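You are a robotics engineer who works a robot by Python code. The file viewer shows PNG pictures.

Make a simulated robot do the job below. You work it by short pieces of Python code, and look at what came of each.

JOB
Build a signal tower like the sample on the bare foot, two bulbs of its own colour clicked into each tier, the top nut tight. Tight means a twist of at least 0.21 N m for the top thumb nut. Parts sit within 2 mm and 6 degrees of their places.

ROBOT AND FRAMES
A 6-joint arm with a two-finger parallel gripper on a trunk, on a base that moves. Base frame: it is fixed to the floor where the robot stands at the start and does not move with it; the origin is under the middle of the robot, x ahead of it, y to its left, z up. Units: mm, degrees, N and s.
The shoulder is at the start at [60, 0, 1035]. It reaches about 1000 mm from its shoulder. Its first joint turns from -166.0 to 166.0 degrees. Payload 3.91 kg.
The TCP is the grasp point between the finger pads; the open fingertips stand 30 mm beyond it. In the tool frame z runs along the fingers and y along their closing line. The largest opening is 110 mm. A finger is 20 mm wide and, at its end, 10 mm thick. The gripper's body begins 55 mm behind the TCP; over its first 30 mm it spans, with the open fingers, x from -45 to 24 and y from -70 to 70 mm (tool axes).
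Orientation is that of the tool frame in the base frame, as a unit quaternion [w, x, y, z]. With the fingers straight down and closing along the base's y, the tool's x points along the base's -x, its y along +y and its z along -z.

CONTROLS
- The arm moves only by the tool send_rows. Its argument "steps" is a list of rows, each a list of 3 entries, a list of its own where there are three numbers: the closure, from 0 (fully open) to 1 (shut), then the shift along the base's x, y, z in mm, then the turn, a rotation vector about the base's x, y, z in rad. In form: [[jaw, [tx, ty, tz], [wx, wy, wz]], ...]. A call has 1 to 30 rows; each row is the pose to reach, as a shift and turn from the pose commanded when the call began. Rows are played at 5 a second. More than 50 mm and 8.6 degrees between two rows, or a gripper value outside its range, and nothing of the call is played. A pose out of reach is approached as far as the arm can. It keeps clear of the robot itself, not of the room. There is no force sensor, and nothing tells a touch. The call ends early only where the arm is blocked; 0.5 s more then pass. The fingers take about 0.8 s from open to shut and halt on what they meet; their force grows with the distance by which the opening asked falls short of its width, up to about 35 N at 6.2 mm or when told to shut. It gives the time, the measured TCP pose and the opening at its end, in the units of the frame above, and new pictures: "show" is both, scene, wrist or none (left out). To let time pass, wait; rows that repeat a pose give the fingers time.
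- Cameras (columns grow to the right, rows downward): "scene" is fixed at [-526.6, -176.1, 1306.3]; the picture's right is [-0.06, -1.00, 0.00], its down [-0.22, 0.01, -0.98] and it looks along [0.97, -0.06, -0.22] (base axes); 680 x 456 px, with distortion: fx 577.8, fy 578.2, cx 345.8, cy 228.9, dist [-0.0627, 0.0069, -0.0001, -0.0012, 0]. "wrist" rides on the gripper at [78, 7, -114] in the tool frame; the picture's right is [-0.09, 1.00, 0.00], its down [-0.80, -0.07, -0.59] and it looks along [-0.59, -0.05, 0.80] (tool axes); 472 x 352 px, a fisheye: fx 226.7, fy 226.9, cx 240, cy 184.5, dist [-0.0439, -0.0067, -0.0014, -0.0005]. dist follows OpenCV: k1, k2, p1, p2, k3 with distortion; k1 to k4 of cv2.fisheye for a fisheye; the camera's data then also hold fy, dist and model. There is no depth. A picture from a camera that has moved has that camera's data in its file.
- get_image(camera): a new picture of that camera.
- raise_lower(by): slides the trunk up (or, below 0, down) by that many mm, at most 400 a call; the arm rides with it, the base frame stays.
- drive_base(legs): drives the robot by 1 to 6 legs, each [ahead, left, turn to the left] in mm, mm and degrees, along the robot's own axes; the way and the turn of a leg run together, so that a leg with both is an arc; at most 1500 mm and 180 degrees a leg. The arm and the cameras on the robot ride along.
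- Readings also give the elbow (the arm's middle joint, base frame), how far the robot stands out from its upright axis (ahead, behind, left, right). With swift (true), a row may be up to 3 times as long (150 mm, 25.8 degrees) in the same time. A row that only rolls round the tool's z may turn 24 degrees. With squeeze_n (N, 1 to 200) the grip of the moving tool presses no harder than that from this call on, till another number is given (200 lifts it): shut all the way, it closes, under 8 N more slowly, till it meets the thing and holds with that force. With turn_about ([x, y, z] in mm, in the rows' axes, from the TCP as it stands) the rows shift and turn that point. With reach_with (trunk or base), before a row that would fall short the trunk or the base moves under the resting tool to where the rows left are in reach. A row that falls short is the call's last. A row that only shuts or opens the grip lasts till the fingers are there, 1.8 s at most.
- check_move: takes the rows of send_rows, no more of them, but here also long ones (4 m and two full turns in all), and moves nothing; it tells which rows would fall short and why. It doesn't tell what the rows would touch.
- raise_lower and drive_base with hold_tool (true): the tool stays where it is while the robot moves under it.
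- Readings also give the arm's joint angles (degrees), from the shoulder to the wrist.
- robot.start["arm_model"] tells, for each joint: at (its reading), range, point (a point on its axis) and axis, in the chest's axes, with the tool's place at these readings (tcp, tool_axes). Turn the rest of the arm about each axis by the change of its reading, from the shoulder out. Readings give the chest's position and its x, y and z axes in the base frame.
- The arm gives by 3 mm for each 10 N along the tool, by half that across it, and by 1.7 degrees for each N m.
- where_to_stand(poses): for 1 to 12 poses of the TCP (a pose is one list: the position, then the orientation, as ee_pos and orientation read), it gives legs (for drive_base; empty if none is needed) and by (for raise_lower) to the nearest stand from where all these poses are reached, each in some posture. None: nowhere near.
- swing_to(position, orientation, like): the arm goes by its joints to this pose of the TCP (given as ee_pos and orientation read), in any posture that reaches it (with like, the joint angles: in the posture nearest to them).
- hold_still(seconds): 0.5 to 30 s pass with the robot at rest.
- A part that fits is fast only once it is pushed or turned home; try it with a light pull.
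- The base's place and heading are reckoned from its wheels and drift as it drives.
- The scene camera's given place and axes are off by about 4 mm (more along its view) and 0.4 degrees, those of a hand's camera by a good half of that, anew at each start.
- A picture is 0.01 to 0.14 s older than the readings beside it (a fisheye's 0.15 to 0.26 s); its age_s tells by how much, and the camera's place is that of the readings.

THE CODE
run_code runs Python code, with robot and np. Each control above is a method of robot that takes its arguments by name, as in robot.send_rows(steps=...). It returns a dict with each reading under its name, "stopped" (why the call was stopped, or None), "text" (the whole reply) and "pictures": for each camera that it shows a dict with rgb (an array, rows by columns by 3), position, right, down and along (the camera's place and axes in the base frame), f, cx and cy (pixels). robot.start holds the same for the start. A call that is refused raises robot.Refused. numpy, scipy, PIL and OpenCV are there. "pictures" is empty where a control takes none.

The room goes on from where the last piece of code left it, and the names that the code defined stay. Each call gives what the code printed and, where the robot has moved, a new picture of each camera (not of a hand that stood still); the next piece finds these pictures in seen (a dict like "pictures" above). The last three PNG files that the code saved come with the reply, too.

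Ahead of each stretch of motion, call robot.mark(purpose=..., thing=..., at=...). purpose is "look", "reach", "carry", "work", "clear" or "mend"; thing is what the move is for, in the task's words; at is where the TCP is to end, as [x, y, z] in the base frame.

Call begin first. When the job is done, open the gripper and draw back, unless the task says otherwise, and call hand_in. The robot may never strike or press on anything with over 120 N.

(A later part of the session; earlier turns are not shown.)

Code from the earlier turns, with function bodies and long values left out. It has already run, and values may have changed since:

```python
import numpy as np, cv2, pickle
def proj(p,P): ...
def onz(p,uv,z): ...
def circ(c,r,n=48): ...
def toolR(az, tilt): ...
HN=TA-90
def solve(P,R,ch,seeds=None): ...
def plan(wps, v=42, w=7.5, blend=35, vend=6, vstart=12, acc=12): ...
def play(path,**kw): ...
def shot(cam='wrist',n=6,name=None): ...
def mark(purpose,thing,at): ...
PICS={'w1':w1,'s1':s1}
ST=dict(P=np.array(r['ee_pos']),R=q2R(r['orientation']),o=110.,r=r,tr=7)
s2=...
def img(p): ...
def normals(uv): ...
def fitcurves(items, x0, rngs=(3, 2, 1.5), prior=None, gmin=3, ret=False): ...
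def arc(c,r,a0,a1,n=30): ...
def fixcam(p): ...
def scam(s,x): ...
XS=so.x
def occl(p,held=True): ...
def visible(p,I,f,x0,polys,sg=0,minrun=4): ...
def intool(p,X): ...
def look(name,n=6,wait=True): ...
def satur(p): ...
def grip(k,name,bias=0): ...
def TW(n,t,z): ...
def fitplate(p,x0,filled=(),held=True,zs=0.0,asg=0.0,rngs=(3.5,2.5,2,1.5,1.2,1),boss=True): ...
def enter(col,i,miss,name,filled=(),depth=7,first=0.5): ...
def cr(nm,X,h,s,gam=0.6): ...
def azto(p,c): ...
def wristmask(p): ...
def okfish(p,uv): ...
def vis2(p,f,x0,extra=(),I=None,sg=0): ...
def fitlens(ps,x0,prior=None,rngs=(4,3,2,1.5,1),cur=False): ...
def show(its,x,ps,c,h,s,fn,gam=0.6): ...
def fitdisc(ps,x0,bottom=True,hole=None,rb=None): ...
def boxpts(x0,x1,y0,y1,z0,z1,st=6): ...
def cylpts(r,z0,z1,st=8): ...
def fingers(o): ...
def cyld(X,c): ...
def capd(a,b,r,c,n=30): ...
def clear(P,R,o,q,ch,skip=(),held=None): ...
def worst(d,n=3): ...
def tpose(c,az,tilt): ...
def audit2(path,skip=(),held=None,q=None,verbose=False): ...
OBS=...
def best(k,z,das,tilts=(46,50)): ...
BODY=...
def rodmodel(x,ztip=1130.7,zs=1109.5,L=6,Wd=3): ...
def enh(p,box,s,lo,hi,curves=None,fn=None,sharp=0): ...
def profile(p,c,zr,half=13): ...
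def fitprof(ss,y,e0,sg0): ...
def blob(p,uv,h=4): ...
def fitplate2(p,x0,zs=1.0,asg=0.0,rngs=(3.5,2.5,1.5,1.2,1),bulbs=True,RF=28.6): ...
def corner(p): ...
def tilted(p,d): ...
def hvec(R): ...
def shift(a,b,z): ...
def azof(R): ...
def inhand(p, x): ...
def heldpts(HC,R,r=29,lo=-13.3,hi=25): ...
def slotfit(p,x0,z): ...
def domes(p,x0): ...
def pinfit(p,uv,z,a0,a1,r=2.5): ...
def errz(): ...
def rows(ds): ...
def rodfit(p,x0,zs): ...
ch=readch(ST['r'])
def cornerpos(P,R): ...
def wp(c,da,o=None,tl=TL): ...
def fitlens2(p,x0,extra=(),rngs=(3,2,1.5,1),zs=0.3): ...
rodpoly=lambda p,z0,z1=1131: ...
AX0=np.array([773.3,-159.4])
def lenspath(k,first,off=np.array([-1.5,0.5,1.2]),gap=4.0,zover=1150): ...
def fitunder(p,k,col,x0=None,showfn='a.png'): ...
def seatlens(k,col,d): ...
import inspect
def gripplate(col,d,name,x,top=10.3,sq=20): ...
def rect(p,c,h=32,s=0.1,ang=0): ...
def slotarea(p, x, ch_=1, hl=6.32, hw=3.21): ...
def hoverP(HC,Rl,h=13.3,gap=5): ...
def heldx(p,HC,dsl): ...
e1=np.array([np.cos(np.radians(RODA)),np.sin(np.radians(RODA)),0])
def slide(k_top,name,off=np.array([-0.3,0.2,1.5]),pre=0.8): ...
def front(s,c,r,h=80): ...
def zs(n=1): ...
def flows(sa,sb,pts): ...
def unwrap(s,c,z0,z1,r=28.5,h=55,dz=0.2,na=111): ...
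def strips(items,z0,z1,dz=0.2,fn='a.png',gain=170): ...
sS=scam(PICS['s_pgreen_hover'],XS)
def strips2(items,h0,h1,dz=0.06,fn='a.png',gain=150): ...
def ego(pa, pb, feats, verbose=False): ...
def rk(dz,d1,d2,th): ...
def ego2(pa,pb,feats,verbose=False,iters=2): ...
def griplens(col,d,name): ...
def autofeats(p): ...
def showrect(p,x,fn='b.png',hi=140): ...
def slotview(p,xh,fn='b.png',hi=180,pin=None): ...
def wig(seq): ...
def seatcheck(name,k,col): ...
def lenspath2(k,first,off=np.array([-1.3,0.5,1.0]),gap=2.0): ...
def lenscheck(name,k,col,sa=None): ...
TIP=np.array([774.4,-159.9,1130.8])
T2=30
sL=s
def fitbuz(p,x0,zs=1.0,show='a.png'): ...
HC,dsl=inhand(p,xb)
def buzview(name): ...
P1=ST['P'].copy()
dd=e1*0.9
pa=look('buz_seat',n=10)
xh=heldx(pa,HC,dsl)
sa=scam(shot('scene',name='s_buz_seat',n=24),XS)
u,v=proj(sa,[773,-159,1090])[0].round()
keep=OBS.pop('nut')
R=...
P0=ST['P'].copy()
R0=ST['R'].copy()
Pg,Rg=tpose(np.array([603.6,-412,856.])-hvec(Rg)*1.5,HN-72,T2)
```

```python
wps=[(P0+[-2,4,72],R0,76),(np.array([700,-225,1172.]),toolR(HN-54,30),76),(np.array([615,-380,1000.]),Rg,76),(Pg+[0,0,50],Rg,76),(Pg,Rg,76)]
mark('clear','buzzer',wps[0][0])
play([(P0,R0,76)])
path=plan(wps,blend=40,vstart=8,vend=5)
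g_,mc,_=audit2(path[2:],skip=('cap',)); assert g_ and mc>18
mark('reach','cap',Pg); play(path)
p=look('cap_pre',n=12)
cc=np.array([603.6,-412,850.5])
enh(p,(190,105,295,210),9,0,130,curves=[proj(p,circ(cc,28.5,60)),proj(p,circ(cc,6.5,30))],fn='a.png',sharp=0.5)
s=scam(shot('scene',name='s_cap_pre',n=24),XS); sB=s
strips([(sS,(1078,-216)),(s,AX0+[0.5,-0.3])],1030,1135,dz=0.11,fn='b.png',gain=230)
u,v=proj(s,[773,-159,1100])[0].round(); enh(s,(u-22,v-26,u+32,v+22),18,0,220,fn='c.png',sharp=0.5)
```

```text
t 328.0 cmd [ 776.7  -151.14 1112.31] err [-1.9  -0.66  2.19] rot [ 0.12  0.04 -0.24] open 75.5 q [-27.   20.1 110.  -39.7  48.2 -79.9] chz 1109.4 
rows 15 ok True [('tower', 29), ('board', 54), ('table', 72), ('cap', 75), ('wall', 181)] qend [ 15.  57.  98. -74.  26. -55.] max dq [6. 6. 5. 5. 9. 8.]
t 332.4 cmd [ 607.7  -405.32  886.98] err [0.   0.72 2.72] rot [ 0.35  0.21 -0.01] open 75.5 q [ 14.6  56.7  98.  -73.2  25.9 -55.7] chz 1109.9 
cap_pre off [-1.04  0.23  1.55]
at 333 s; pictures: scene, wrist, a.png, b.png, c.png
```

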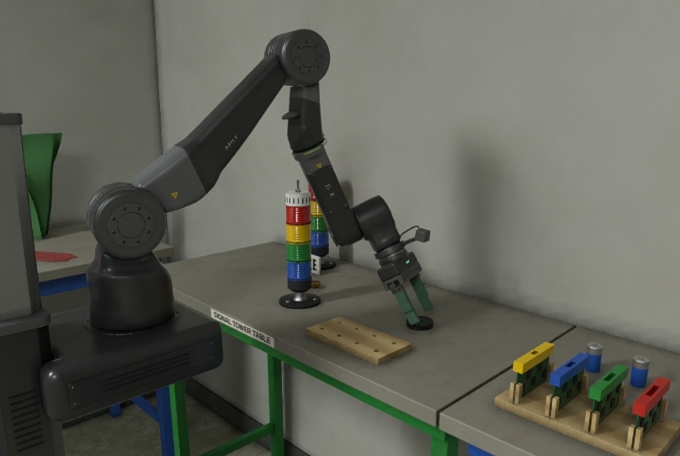

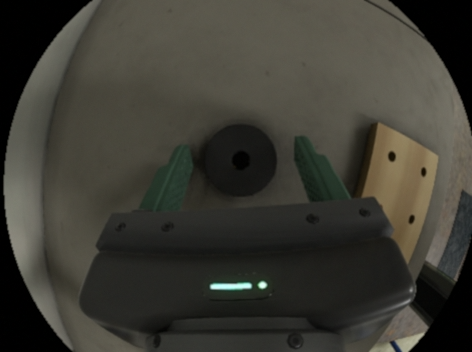

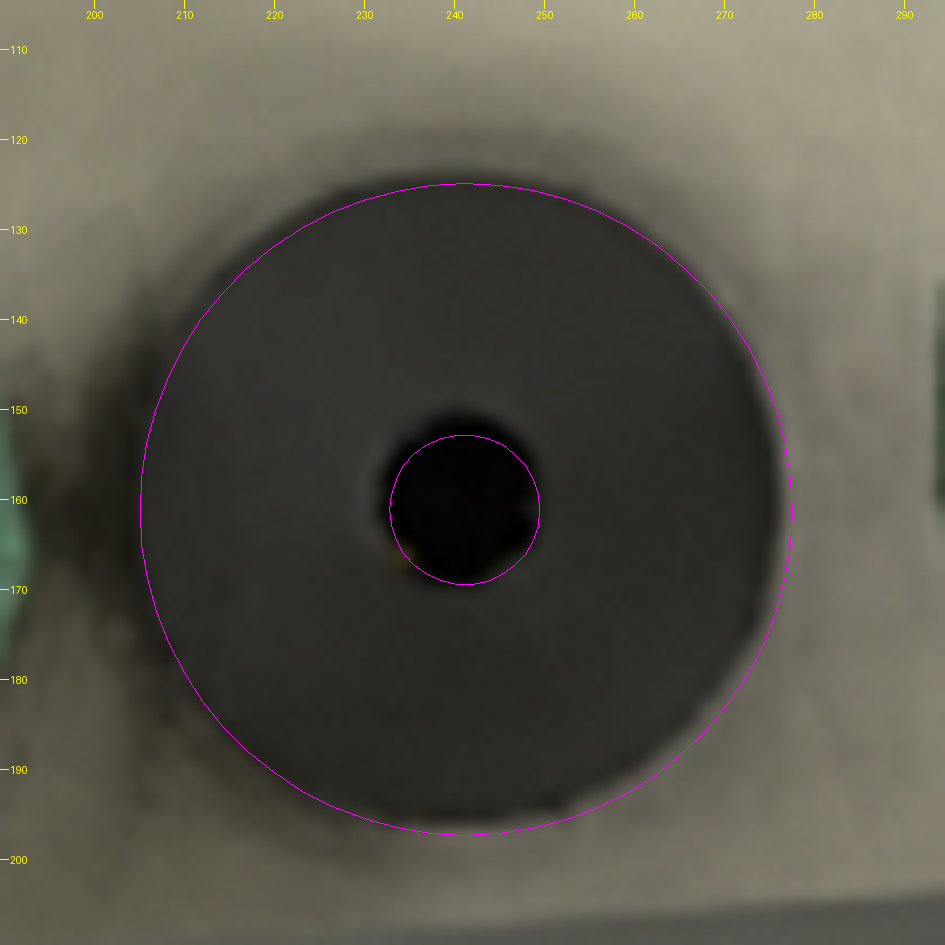

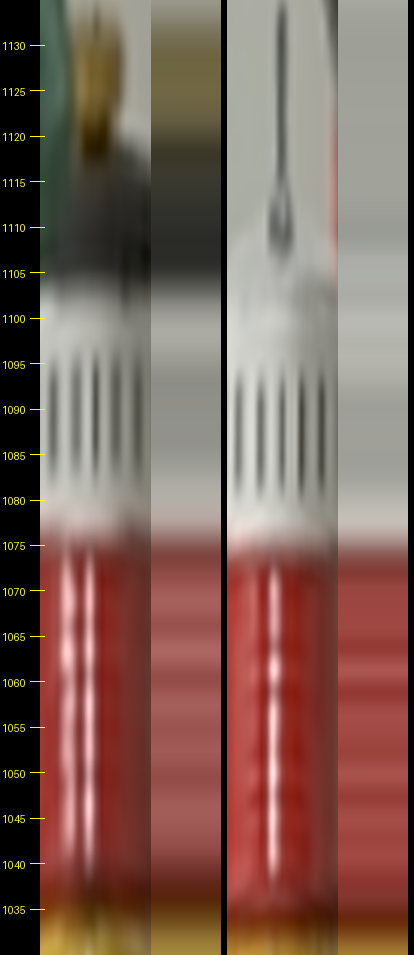

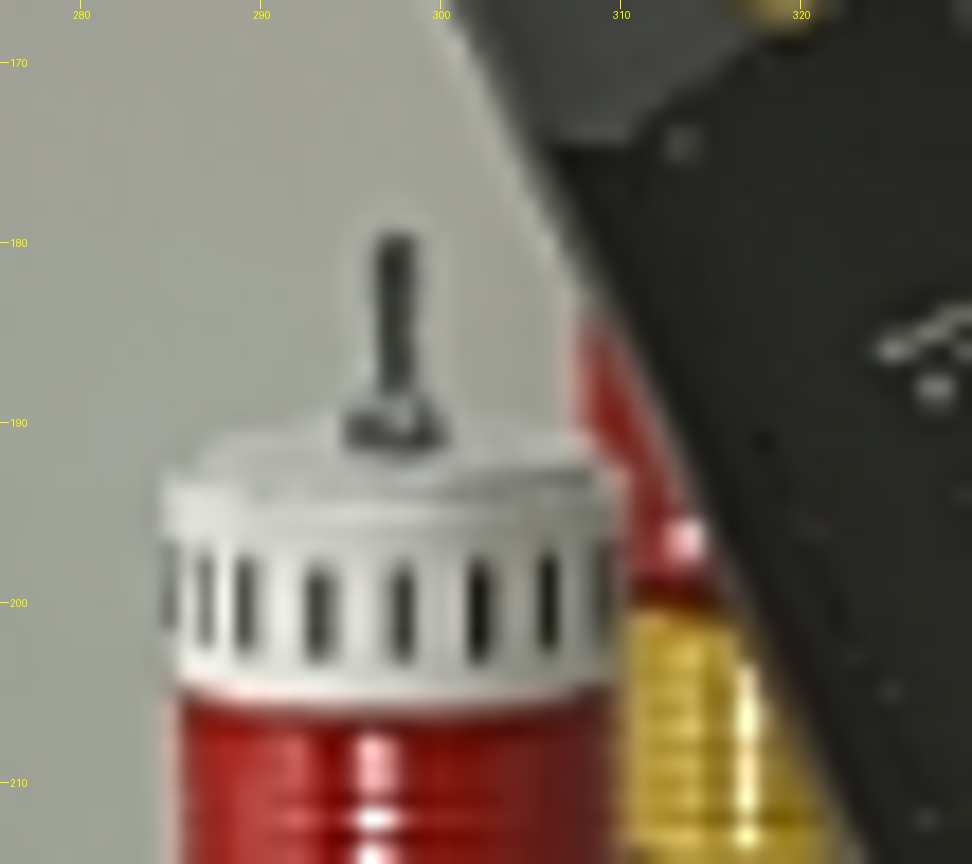

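```python
def fitcap(p,x0,zs=0.5,R_=28.5,rh=7.2):
    L=img(p).mean(2); x=np.array(x0[:3],float); z0=x[2]; polys=occl(p,False)
    def inward(f):
        uv=proj(p,f(x)); c=proj(p,x)[0]; return 1 if (normals(uv)*(c-uv)).sum()>0 else -1
    for rg in (3,2,1.5,1):
        f=lambda x:arc(x,R_,0,355,72)
        its=visible(p,L,f,x,polys,sg=-inward(f))
        x,rms=fitcurves(its,x,rngs=(rg,),gmin=1.0,prior=lambda x:np.r_[(x[2]-z0)*zs])
    return x,rms,[proj(p,f(x)) for _,_,f,_ in its]
x,rms,cs=fitcap(p,onz(p,(240.3,160),851)); d=tilted(p,x-corner(p)); print(x,rms,d)
# height from the table's known level, as the size fit is coarse
d=tilted(p,np.r_[x[:2],851.0]-corner(p))-[1,0,0]; print(d)
assert np.abs(d[:2]).max()<4
p=gripplate('cap',d,'cap',None,top=8.0,sq=20)
x,rms,cs=fitcap(p,np.r_[x[:2],851.0]); print(x,rms,tilted(p,x-corner(p)))
enh(p,(190,105,295,210),9,0,130,curves=cs+[proj(p,circ(x,7.2,30))],fn='a.png',sharp=0.5)
s=scam(shot('scene',name='s_cap_grip',n=12),XS); u,v=proj(s,[603,-412,850])[0].round(); enh(s,(u-25,v-25,u+25,v+15),18,0,170,fn='b.png',sharp=0.5)
```

```text
[ 603.95 -413.46  852.15] 0.18022713010587496 [ 2.27 -2.3  -5.39]
[ 1.27 -2.31 -6.53]
t 334.8 cmd [ 609.   -407.61  872.45] err [-0.2  -0.39  2.45] rot [-0.32 -0.    0.09] open 55.2 q [ 15.2  58.5  97.6 -77.4  25.1 -51.6] chz 1109.8 
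pcap_grip off [-0.98 -0.9   2.54]
opening 55.2
[ 604.67 -414.32  851.77] 0.16885063019283467 [ 0.31 -0.1   7.75]
at 335 s; pictures: scene, wrist, a.png, b.png
```

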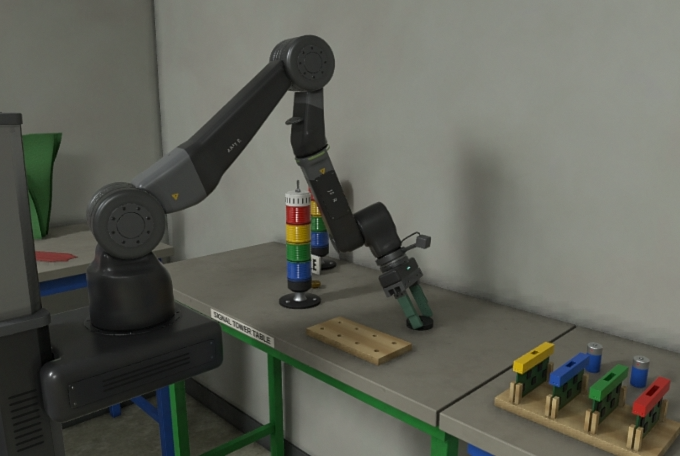

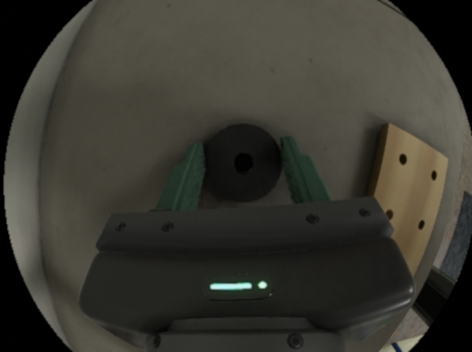

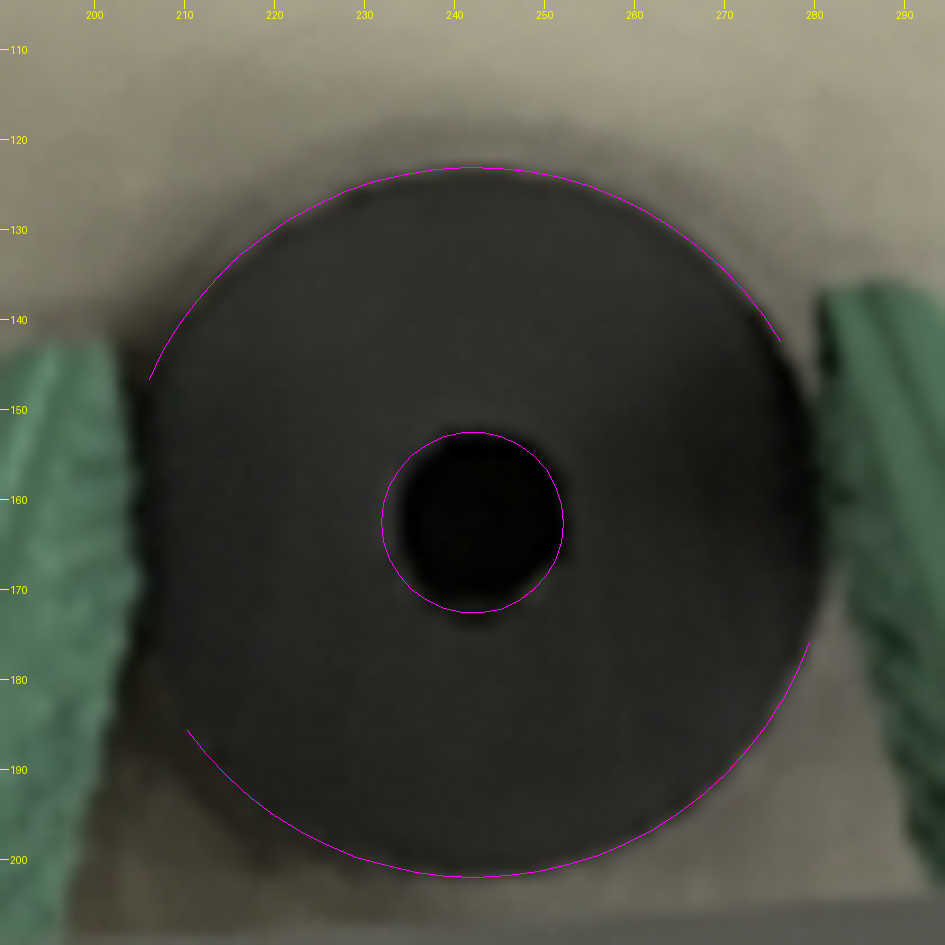

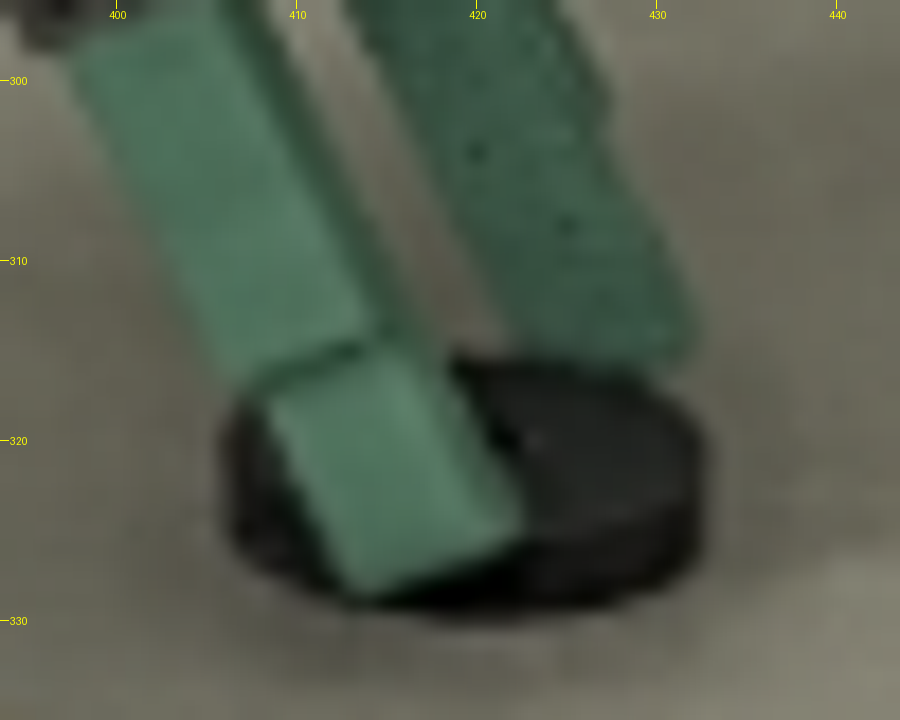

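```python
xc=x.copy(); xc[:2]+=p['Rm'][:2,1]*0.25
HC=intool(p,xc); print(HC); CH=11.5
OBS.pop('cap',None)
P0=ST['P'].copy(); R0=ST['R'].copy(); Rl=toolR(HN-52,T2)
held=HC+np.r_[circ([0,0,0],28.5,24),circ([0,0,-CH],28.5,24)]@R0
tgt=np.array([773.9,-159.8,1103.2+4+CH])-Rl@HC-np.array([-1.2,0.9,1.0])
over=tgt*[1,1,0]+[0,0,1190]
wps=[(P0+[0,0,70],R0,None),(np.array([650,-335,1080.]),toolR(HN-60,T2),None),(over+[-32,-42,0],Rl,None),(over+[0,0,-6],Rl,None),(tgt,Rl,None)]
path=plan(wps,blend=35,vstart=6,vend=4)
print(len(path),audit2(path[1:-4],held=held),audit2(path))
print([(np.round(P+R@HC-[0,0,CH],0).tolist()) for P,R,o in path[-10:]])
```

```text
[-5.85  0.15 23.45]
rows 12 ok True [('tower', 21), ('board', 73), ('table', 91), ('wall', 179), ('sample', 248)] qend [-24.  15. 102. -34.  60. -88.] max dq [5. 5. 2. 9. 5. 8.]
rows 17 ok True [('tower', 5), ('board', 64), ('table', 69), ('wall', 179), ('sample', 227)] qend [-28.  19. 106. -37.  55. -79.] max dq [5. 5. 2. 7. 5. 7.]
17 (True, np.float64(21.067737594519485), array([-24.32,  14.91, 101.76, -34.05,  60.05, -87.76])) (True, np.float64(4.950021940688885), array([-27.66,  18.78, 106.01, -36.82,  55.1 , -79.41]))
[[665.0, -316.0, 1065.0], [684.0, -289.0, 1087.0], [703.0, -261.0, 1109.0], [722.0, -233.0, 1131.0], [741.0, -206.0, 1150.0], [760.0, -180.0, 1152.0], [772.0, -164.0, 1143.0], [775.0, -161.0, 1127.0], [775.0, -161.0, 1113.0], [775.0, -161.0, 1106.0]]
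at 335 s; pictures: none, as the robot has not moved
```

```python
wps=[(P0+[0,0,70],R0,None),(np.array([650,-335,1080.]),toolR(HN-60,T2),None),(over+[-32,-42,0],Rl,None),(over+[0,0,-4],Rl,None),(over+[0,0,-22],Rl,None),(tgt,Rl,None)]
path=plan(wps,blend=30,vstart=6,vend=4)
pts_=np.array([P+R@HC-[0,0,CH] for P,R,o in path]); print(pts_[-7:].round(1))
i=np.argmax((pts_[:,2]<1134)&(np.arange(len(pts_))>len(pts_)-7)); f=(pts_[i-1,2]-1134)/(pts_[i-1,2]-pts_[i,2]); q=pts_[i-1]+f*(pts_[i]-pts_[i-1]); print(q); assert np.hypot(*(q[:2]-pts_[-1,:2]))<1.2
mark('carry','cap',tgt); play(path)
def capview(name):
    p=look(name,n=12); c=p['Pm']+p['Rm']@HC; print('by grip',c,'bottom',c[2]-CH)
    cs=[proj(p,circ([c[0],c[1],1130.8],2.7,24)),proj(p,circ(c,7,30)),proj(p,circ(c,28.5,60))]
    enh(p,(222,142,262,182),22,0,200,curves=cs,fn='a.png',sharp=0.8)
    s=scam(shot('scene',name='s_'+name,n=16),XS); u,v=proj(s,TIP)[0].round()
    enh(s,(u-22,v-14,u+32,v+32),18,0,220,fn='b.png',sharp=0.5,curves=[front(s,c-[0,0,CH],28.5,90)])
    return p,s,c
pa,sa,c=capview('cap_low')
```

```text
[[ 722.6 -232.4 1131.7]
 [ 742.  -204.8 1150.2]
 [ 761.1 -179.  1153. ]
 [ 774.7 -161.3 1146.7]
 [ 775.1 -160.7 1127.1]
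 [ 775.1 -160.7 1113.3]
 [ 775.1 -160.7 1106.2]]
[ 774.94 -160.91 1134.  ]
t 339.7 cmd [ 776.57 -154.2  1140.93] err [-0.87 -0.5   2.77] rot [0.27 0.02 0.06] open 55.2 q [-27.3  18.5 105.8 -36.4  55.3 -80.2] chz 1109.2 
cap_low off [-1.51 -0.74  1.86]
by grip [ 773.57 -161.41 1119.55] bottom 1108.0475079588716
at 340 s; pictures: scene, wrist, a.png, b.png
```

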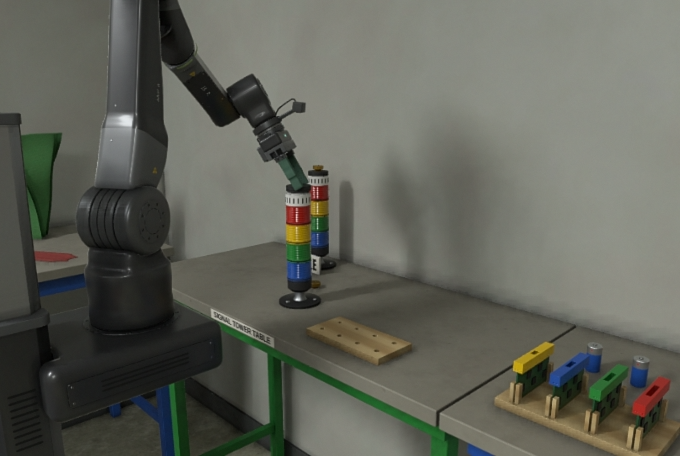

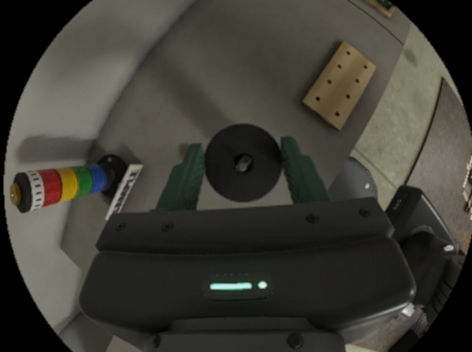

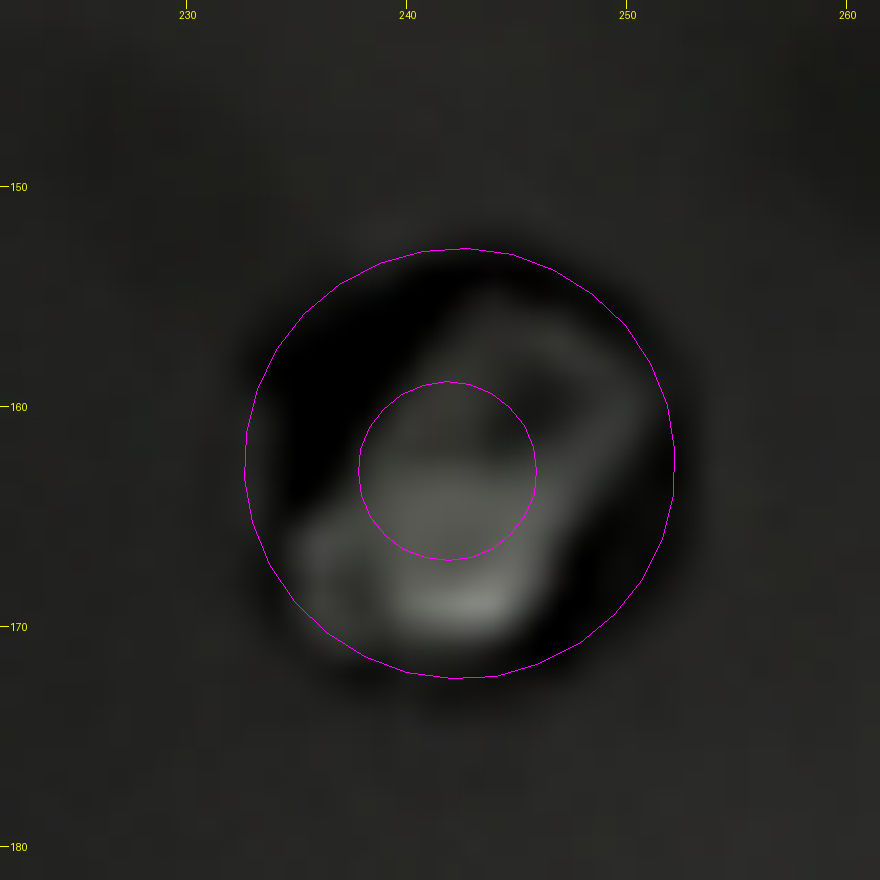

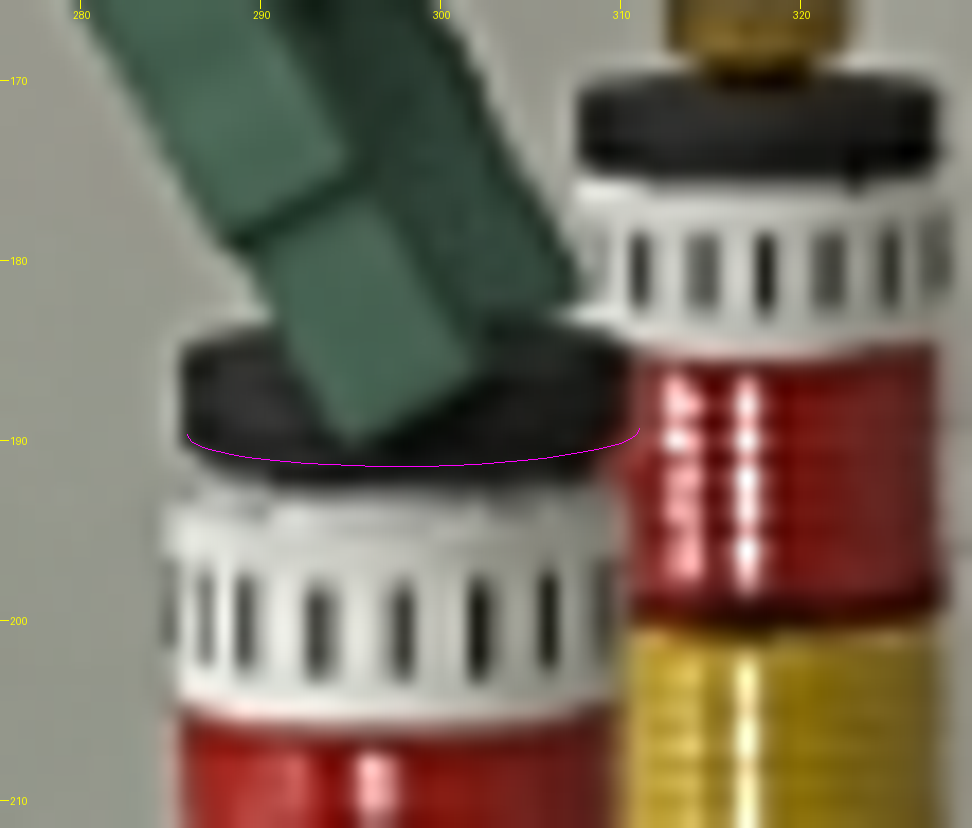

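```python
P1=ST['P'].copy(); R=ST['R']; dd=np.array([0.0,1.45,0])
mark('carry','cap',P1+dd+[0,0,-8.5])
play([(P1+dd*0.8+[0,0,-1],R,0),(P1+dd+[0,0,-3],R,0),(P1+dd+[0,0,-5],R,0),(P1+dd+[0,0,-7],R,0),(P1+dd+[0,0,-8.5],R,0)])
p,s,c=capview('cap_seat')
flows(sa,s,[('body',(275,148),10),('finger',(294,180),6),('cap',(287,186),3)])
strips([(scam(PICS['s_lred_pre'],XS),(1078,-216)),(s,AX0+[0.5,-0.3]),(sa,AX0+[0.5,-0.3])],1070,1135,dz=0.08,fn='c.png',gain=230)
```

```text
t 341.5 cmd [ 776.57 -152.75 1132.43] err [-0.97  0.55  5.77] rot [-0.6  -0.41  0.03] open 55.3 q [-27.8  18.7 107.  -37.8  54.1 -78.2] chz 1109.7 
cap_seat off [-1.57  0.07  5.54]
by grip [ 773.7  -159.44 1114.8 ] bottom 1103.3048122572607
body [-1.64  2.52]
finger [-1.17  2.35]
cap [-1.    2.38]
at 342 s; pictures: scene, wrist, a.png, b.png, c.png
```

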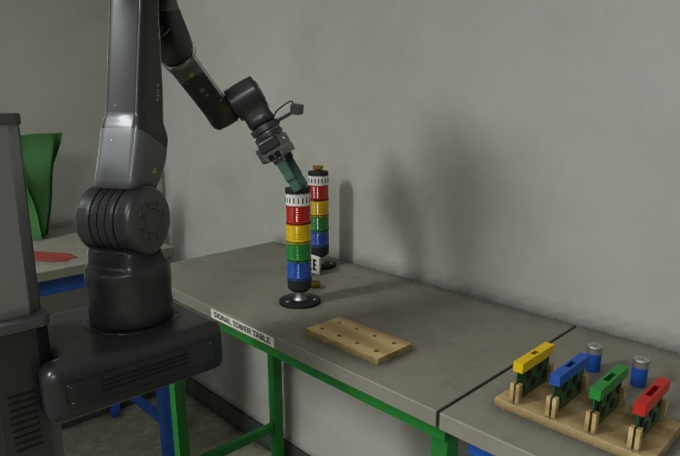

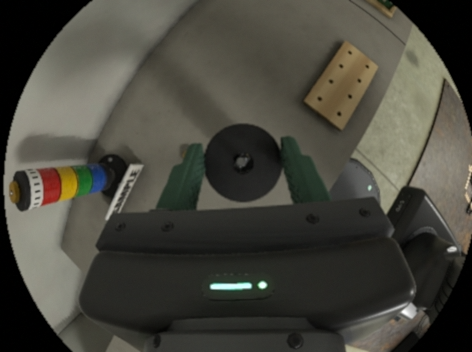

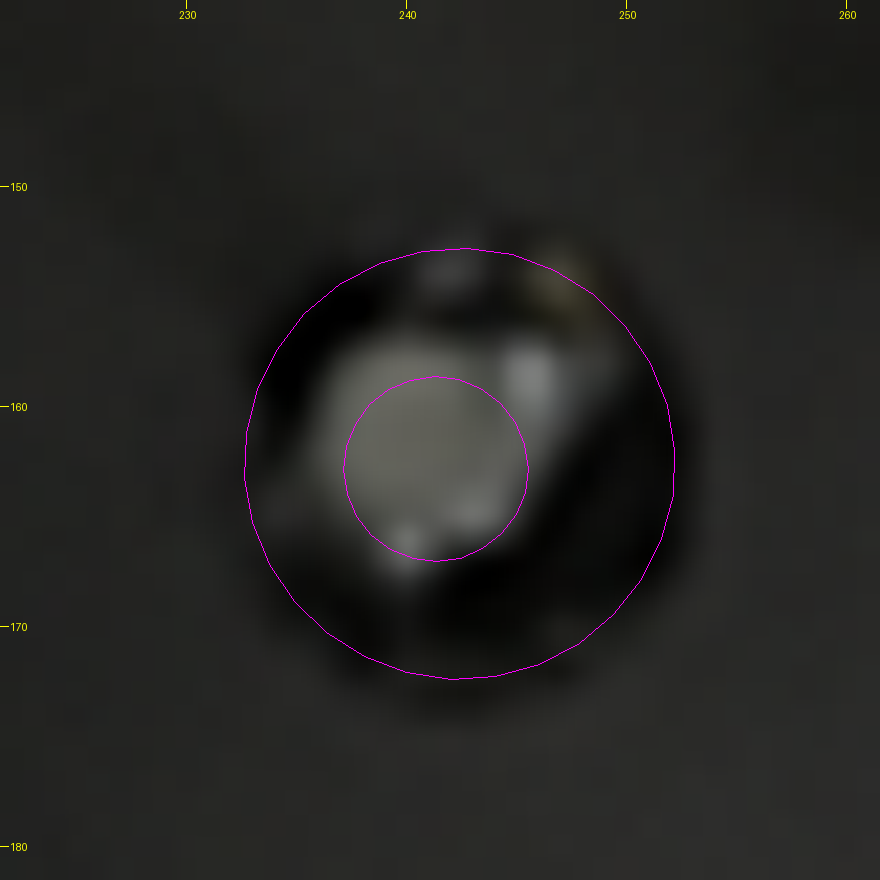

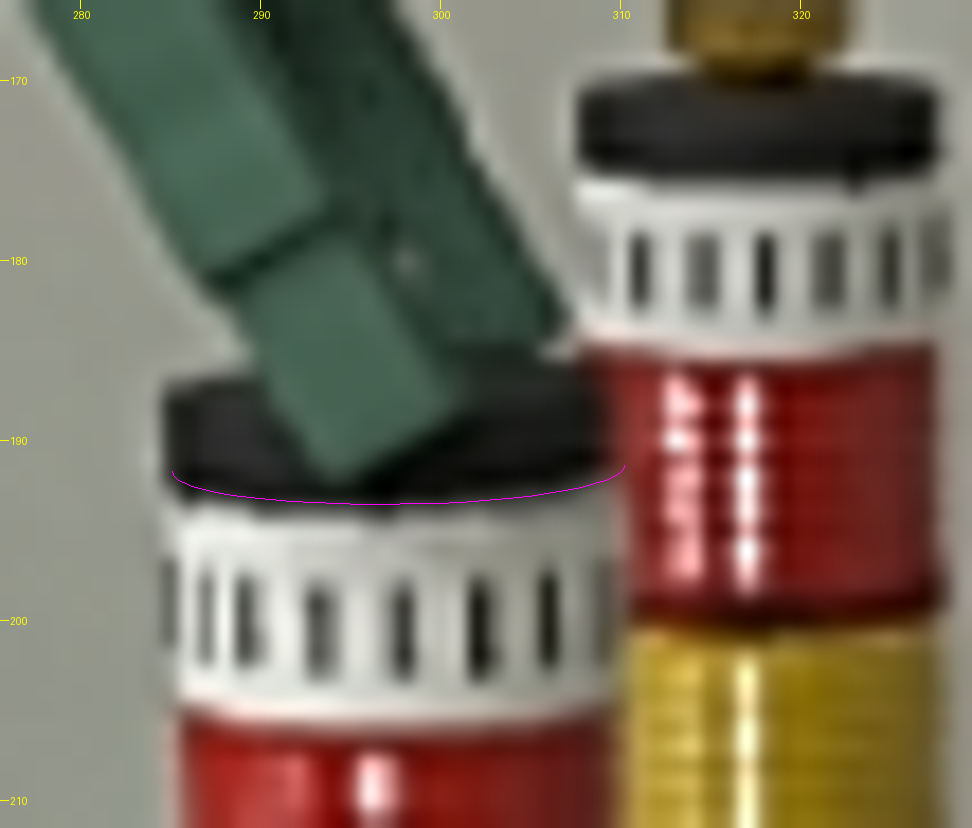

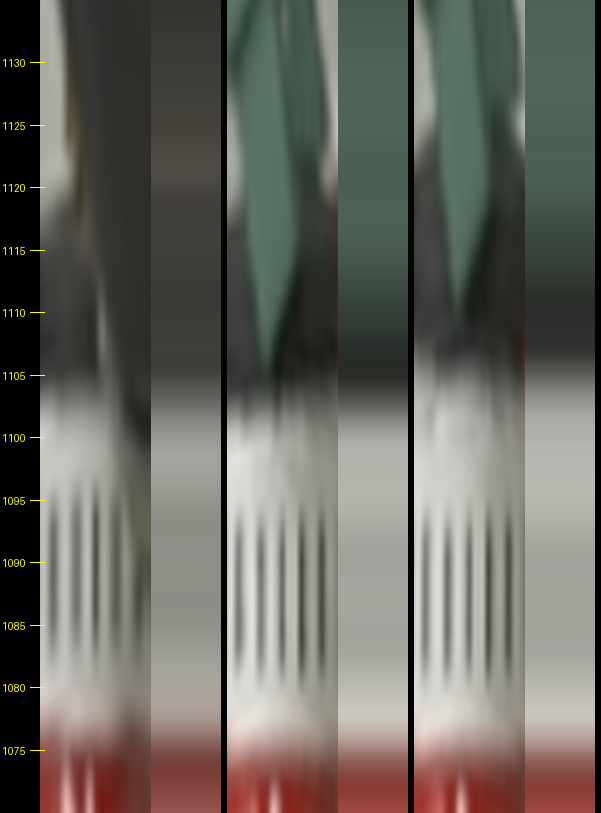

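```python
Pc=ST['P'].copy(); sb=s; pb=p
u=np.array([0.45,-0.89,0])
sq=[(Pc+u*f+[0,0,z],R,0) for f,z in [(0,1.8),(0.5,2.1),(1.0,2.1),(1.5,1.9),(1.2,0.8),(1.0,-0.3)]]
mark('work','cap',sq[-1][0]); play(sq)
p,s,c=capview('cap_seat2')
flows(sb,s,[('body',(274,150),10),('finger',(293,182),6),('cap',(286,188),3)])
strips([(sS,(1078,-216)),(s,AX0+[0.5,-0.3]),(sb,AX0+[0.5,-0.3])],1070,1135,dz=0.08,fn='c.png',gain=230)
```

```text
t 343.5 cmd [ 777.02 -153.64 1132.13] err [-1.42  1.14  3.97] rot [0.2  0.1  0.04] open 55.3 q [-27.5  19.  106.5 -36.8  54.4 -79.3] chz 1109.5 
cap_seat2 off [-1.99  0.34  4.06]
by grip [ 773.54 -159.73 1112.95] bottom 1101.4459249122722
body [0.83 0.46]
finger [0.35 0.49]
cap [0.14 0.46]
at 344 s; pictures: scene, wrist, a.png, b.png, c.png
```

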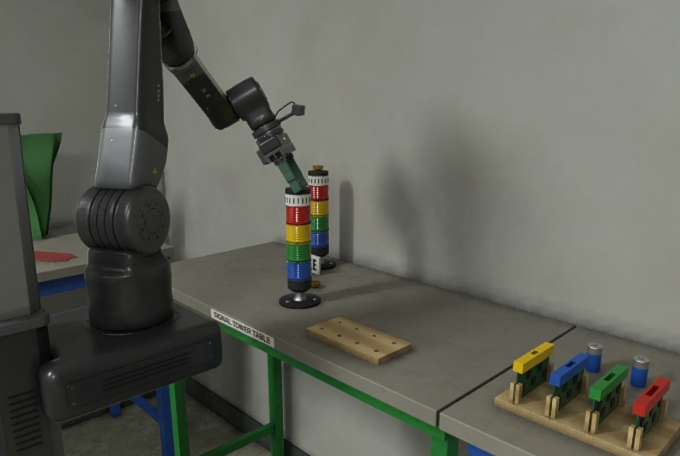

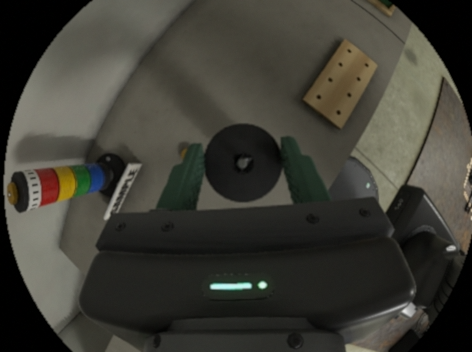

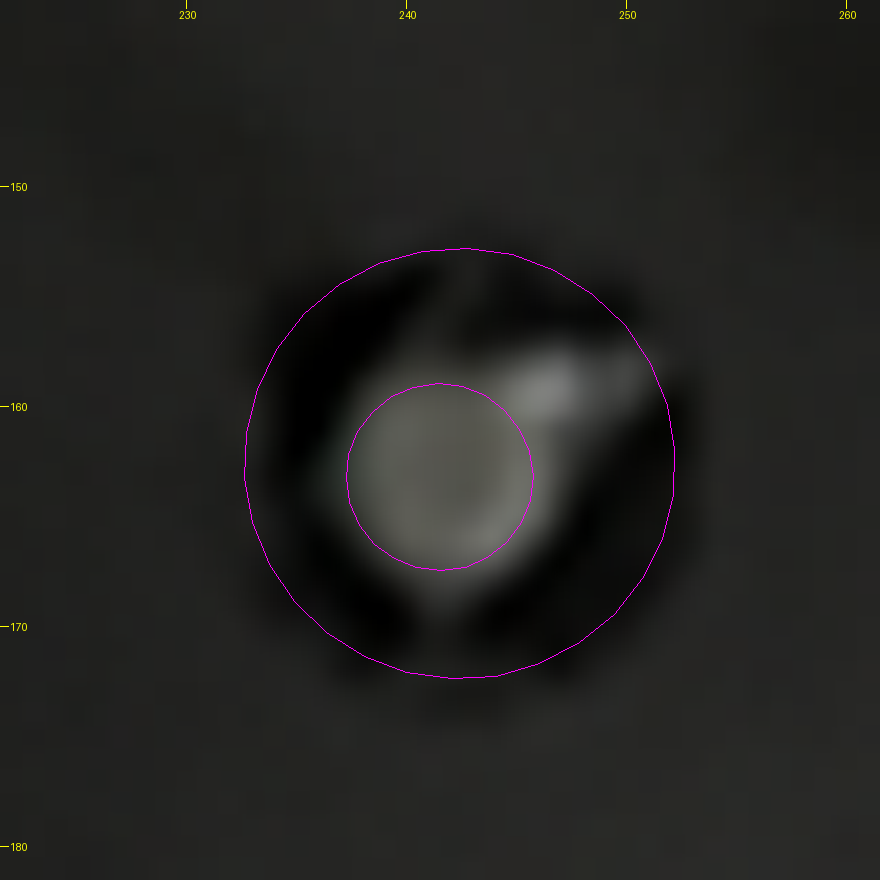

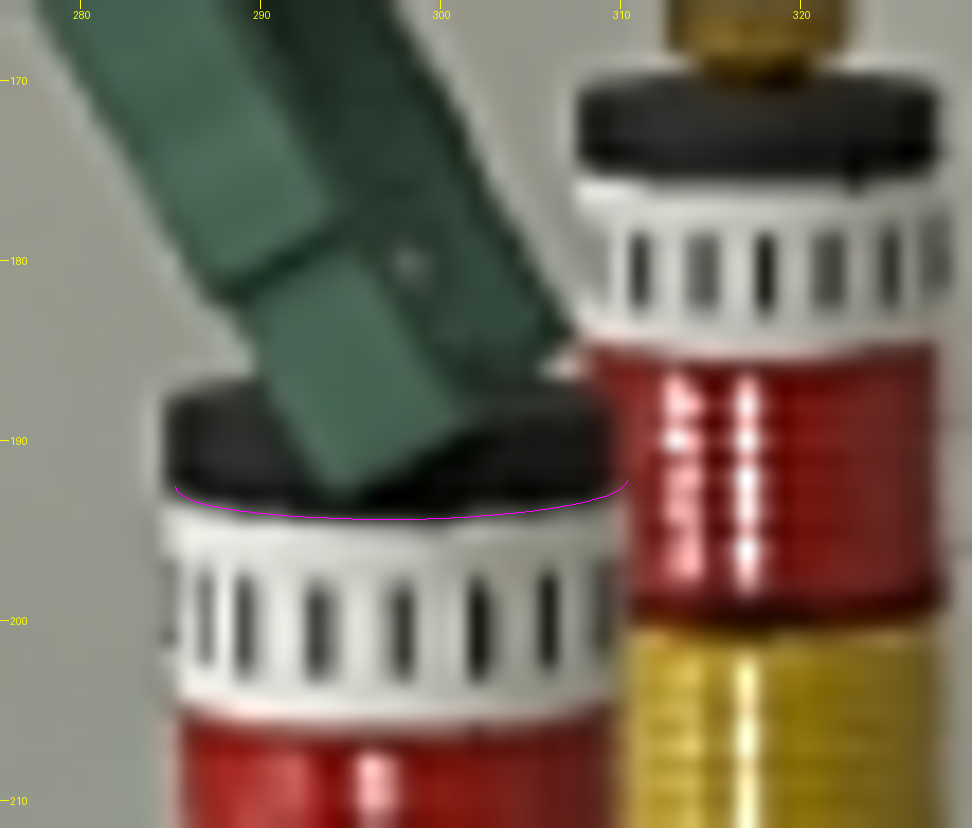

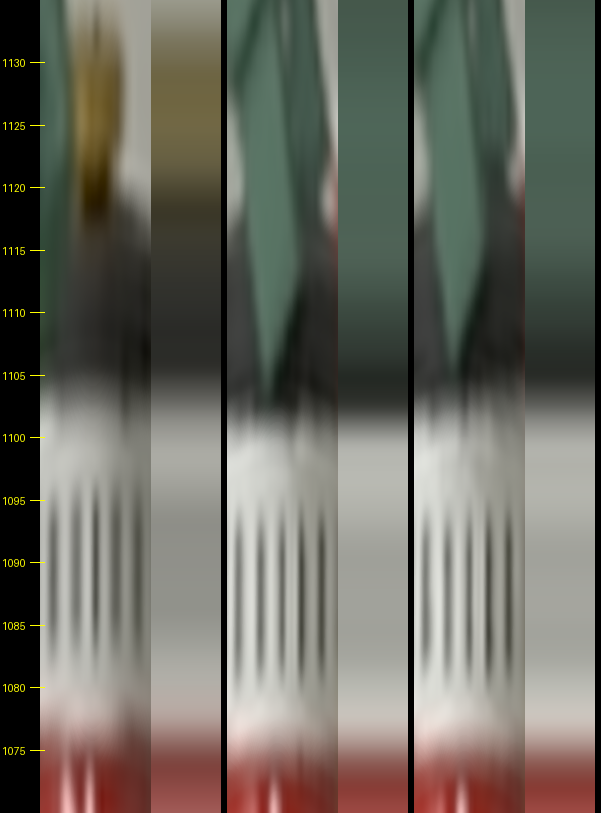

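```python
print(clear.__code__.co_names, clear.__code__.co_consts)
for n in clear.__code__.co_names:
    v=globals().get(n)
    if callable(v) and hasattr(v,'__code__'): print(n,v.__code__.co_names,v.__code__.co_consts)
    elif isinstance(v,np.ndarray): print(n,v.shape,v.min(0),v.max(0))
s=scam(shot('scene',name='s_now',n=16),XS)
Pm,Rm=p['Pm'],p['Rm']
box=lambda z:np.array([[-45,-70,z],[24,-70,z],[24,70,z],[-45,70,z],[-45,-70,z]])@Rm.T+Pm
enh(s,(225,70,325,200),8,0,170,curves=[proj(s,box(-55)),proj(s,box(-85))],fn='a.png',sharp=0.5)
s2=scam(PICS['s_pred_hover'],XS); q=fixcam(PICS['pred_hover']); Pm,Rm=q['Pm'],q['Rm']
enh(s2,(235,70,335,190),8,0,170,curves=[proj(s2,box(-55)),proj(s2,box(-85))],fn='b.png',sharp=0.5)
```

```text
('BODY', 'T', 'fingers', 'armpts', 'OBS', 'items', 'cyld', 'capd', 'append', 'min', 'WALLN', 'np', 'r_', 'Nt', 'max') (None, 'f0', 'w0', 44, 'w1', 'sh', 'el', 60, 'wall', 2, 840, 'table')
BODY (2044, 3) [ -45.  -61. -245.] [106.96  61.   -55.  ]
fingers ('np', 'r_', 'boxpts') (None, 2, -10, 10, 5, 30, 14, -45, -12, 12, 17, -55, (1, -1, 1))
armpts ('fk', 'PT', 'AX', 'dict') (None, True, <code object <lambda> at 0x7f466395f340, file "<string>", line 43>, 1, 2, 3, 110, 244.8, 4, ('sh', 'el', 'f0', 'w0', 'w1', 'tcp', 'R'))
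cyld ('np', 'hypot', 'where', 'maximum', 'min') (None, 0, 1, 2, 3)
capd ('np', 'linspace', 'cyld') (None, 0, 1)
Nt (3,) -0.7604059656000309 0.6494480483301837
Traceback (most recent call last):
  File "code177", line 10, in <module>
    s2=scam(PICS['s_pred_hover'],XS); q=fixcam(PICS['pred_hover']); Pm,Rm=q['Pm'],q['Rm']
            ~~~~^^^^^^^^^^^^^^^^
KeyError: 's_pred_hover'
at 344 s; pictures: a.png
```

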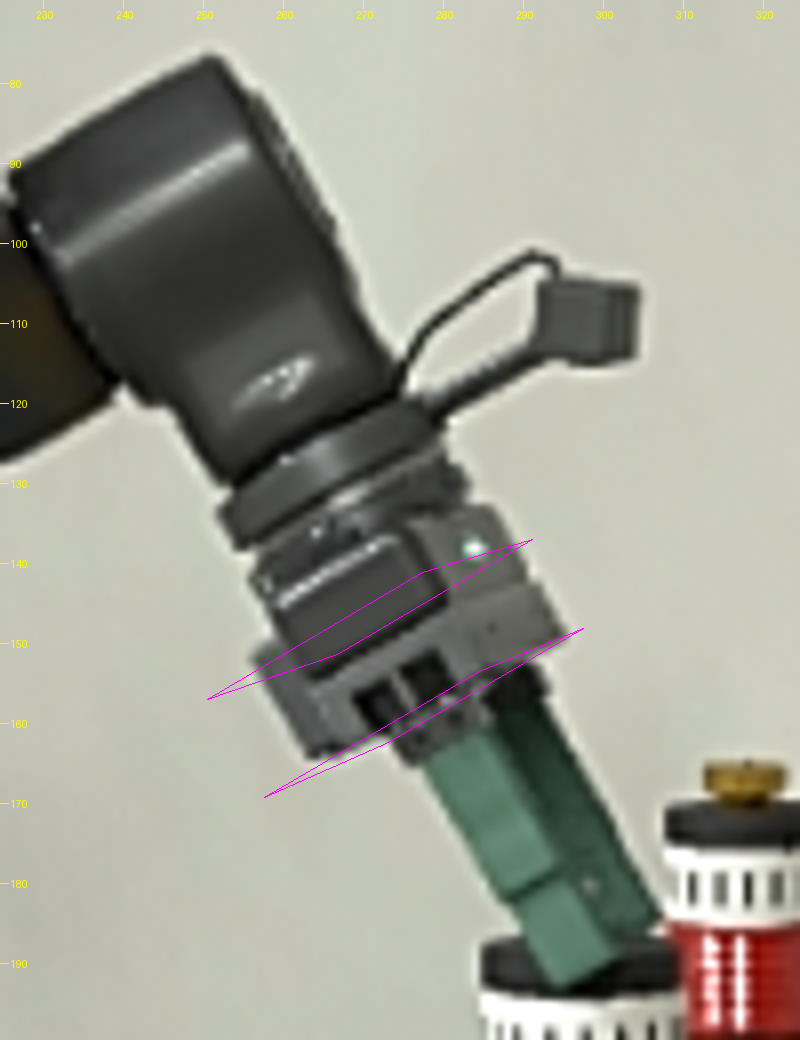

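```python
for z0,z1 in [(-60,-55),(-85,-60),(-120,-85),(-150,-120),(-246,-150)]:
    B=BODY[(BODY[:,2]>=z0)&(BODY[:,2]<=z1)]; B2=B[B[:,0]<-30]; print(z0,z1,B.min(0)[:2].round(),B.max(0)[:2].round(),B2.min(0)[:2].round() if len(B2) else None,B2.max(0)[:2].round() if len(B2) else None)
OBS['tower']=[OBS['tower'][0],(773,-159.3,29,1114),OBS['tower'][2]]
P0=ST['P'].copy(); R0=ST['R'].copy()
Rn=toolR(HN-2,0); print(Rn.round(2))
Pn=np.array([880,-198,890.])
for m0,m1 in [(P0+[2,4,52],[885,-200,1185]),(P0+[6,2,56],[890,-202,1180])]:
    wps=[(m0,toolR(HN-50,27),76),(np.array(m1,float),toolR(HN-14,3),56),(np.array([886,-200,1060.]),Rn,48),(Pn+[0,0,30],Rn,46),(Pn,Rn,46)]
    path=plan(wps,blend=40,vstart=8,vend=5)
    print(len(path),audit2(path,skip=('nut',),verbose=(m1[0]==885)))
```

```text
-60 -55 [-45. -61.] [24. 61.] [-45. -32.] [-34.  32.]
-85 -60 [-45. -61.] [24. 61.] [-45. -32.] [-34.  32.]
-120 -85 [-45. -61.] [97. 61.] [-45. -32.] [-32.  32.]
-150 -120 [-41. -41.] [107.  41.] [-41. -23.] [-32.  23.]
-246 -150 [-41. -41.] [92. 41.] [-41. -23.] [-34.  23.]
[[ 0.62 -0.78  0.  ]
 [-0.78 -0.62 -0.  ]
 [ 0.    0.   -1.  ]]
[ 778. -153. 1145.] [-27.  18. 105. -35.  56. -82.] [('tower', 0), ('sample', 228), ('wall', 275)]
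[ 779. -151. 1169.] [-27.  16. 102. -32.  59. -87.] [('tower', 18), ('sample', 235), ('wall', 275)]
[ 789. -154. 1184.] [-26.  16.  98. -27.  61. -95.] [('tower', 27), ('sample', 221), ('wall', 262)]
[ 806. -163. 1184.] [ -25.   18.   94.  -22.   62. -106.] [('tower', 23), ('sample', 202), ('wall', 246)]
[ 824. -171. 1185.] [ -23.   21.   89.  -17.   64. -117.] [('tower', 25), ('sample', 185), ('wall', 215)]
[ 842. -180. 1185.] [ -22.   24.   83.  -12.   67. -127.] [('tower', 38), ('sample', 167), ('wall', 185)]
[ 860. -188. 1185.] [ -20.   27.   78.   -7.   70. -136.] [('tower', 50), ('sample', 151), ('wall', 155)]
[ 876. -196. 1181.] [ -19.   30.   72.   -3.   74. -145.] [('tower', 62), ('wall', 128), ('sample', 136)]
[ 885. -200. 1159.] [ -18.   33.   71.   -1.   74. -150.] [('tower', 63), ('wall', 113), ('sample', 128)]
[ 886. -200. 1120.] [ -18.   35.   74.   -1.   70. -154.] [('tower', 62), ('wall', 109), ('sample', 113)]
[ 886. -200. 1079.] [ -18.   38.   76.   -0.   65. -159.] [('tower', 41), ('sample', 105), ('wall', 107)]
[ 885. -200. 1039.] [ -18.   42.   78.    0.   61. -161.] [('tower', 35), ('sample', 106), ('wall', 106)]
[ 883. -199.  998.] [ -18.   45.   80.    0.   55. -161.] [('tower', 33), ('sign', 103), ('sample', 108)]
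[ 882. -199.  963.] [ -18.   48.   81.    0.   51. -161.] [('tower', 32), ('sign', 81), ('sample', 109)]
[ 881. -198.  935.] [ -18.   51.   82.    0.   47. -161.] [('tower', 30), ('sign', 72), ('sample', 105)]
[ 880. -198.  913.] [ -18.   53.   82.    0.   45. -161.] [('tower', 30), ('sign', 71), ('sample', 106)]
[ 880. -198.  898.] [ -18.   55.   82.    0.   43. -161.] [('tower', 30), ('sign', 69), ('nut', 98)]
[ 880. -198.  890.] [ -18.   56.   82.    0.   42. -161.] [('tower', 30), ('sign', 69), ('nut', 90)]
rows 18 ok True [('tower', 0), ('sign', 69), ('nut', 90), ('sample', 105), ('table', 105)] qend [ -18.   56.   82.    0.   42. -161.] max dq [ 2.  3.  6.  5.  5. 11.]
18 (True, np.float64(0.3885279629764682), array([ -17.75,   55.52,   82.08,    0.06,   42.43, -160.9 ]))
rows 18 ok True [('tower', 0), ('sign', 69), ('nut', 90), ('sample', 104), ('table', 105)] qend [ -18.   56.   82.    0.   42. -161.] max dq [ 2.  3.  6.  5.  5. 11.]
18 (True, np.float64(0.339508722683604), array([ -17.75,   55.52,   82.08,    0.06,   42.43, -160.9 ]))
at 344 s; pictures: none, as the robot has not moved
```

```python
wps=[(P0+[2,4,54],toolR(HN-50,27),76),(np.array([885,-200,1185.]),toolR(HN-14,3),56),(np.array([886,-200,1060.]),Rn,48),(Pn+[0,0,30],Rn,46),(Pn,Rn,46)]
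mark('clear','cap',wps[0][0])
play([(P0+[0,0,1.8],R0,0),(P0+[0,0,1.8],R0,76)])
path=plan(wps,blend=40,vstart=8,vend=5)
g_,mc,_=audit2(path[1:],skip=('nut',)); assert g_ and mc>15
mark('reach','top thumb nut',Pn); play(path)
p=look('nut_pre',n=12)
cn=np.array([880,-198,854.])
enh(p,(212,125,277,190),14,0,200,curves=[proj(p,circ(cn,14,40)),proj(p,circ(cn,3,20)),proj(p,circ(cn-[0,0,9],14,40))],fn='a.png',sharp=0.5)
s=scam(shot('scene',name='s_nut_pre',n=24),XS); sC=s
strips([(sS,(1078,-216)),(s,AX0+[0.5,-0.3])],1030,1135,dz=0.11,fn='b.png',gain=230)
```

```text
t 344.9 cmd [ 777.02 -153.64 1133.93] err [ 0.68  0.34 -0.33] rot [0.2  0.1  0.04] open 76.1 q [-27.5  19.3 106.4 -36.9  54.3 -79.2] chz 1108.4 
rows 17 ok True [('tower', 24), ('sign', 69), ('nut', 90), ('sample', 105), ('table', 105)] qend [ -18.   55.   82.    0.   43. -161.] max dq [ 2.  3.  6.  5.  5. 11.]
t 348.9 cmd [ 880. -198.  890.] err [ 0.7 -0.6  0.5] rot [-0.16  0.2   0.16] open 46.2 q [ -17.9   55.2   82.7   -0.3   41.9 -160.7] chz 1109.8 
nut_pre off [-0.37 -0.34  0.5 ]
at 349 s; pictures: scene, wrist, a.png, b.png
```

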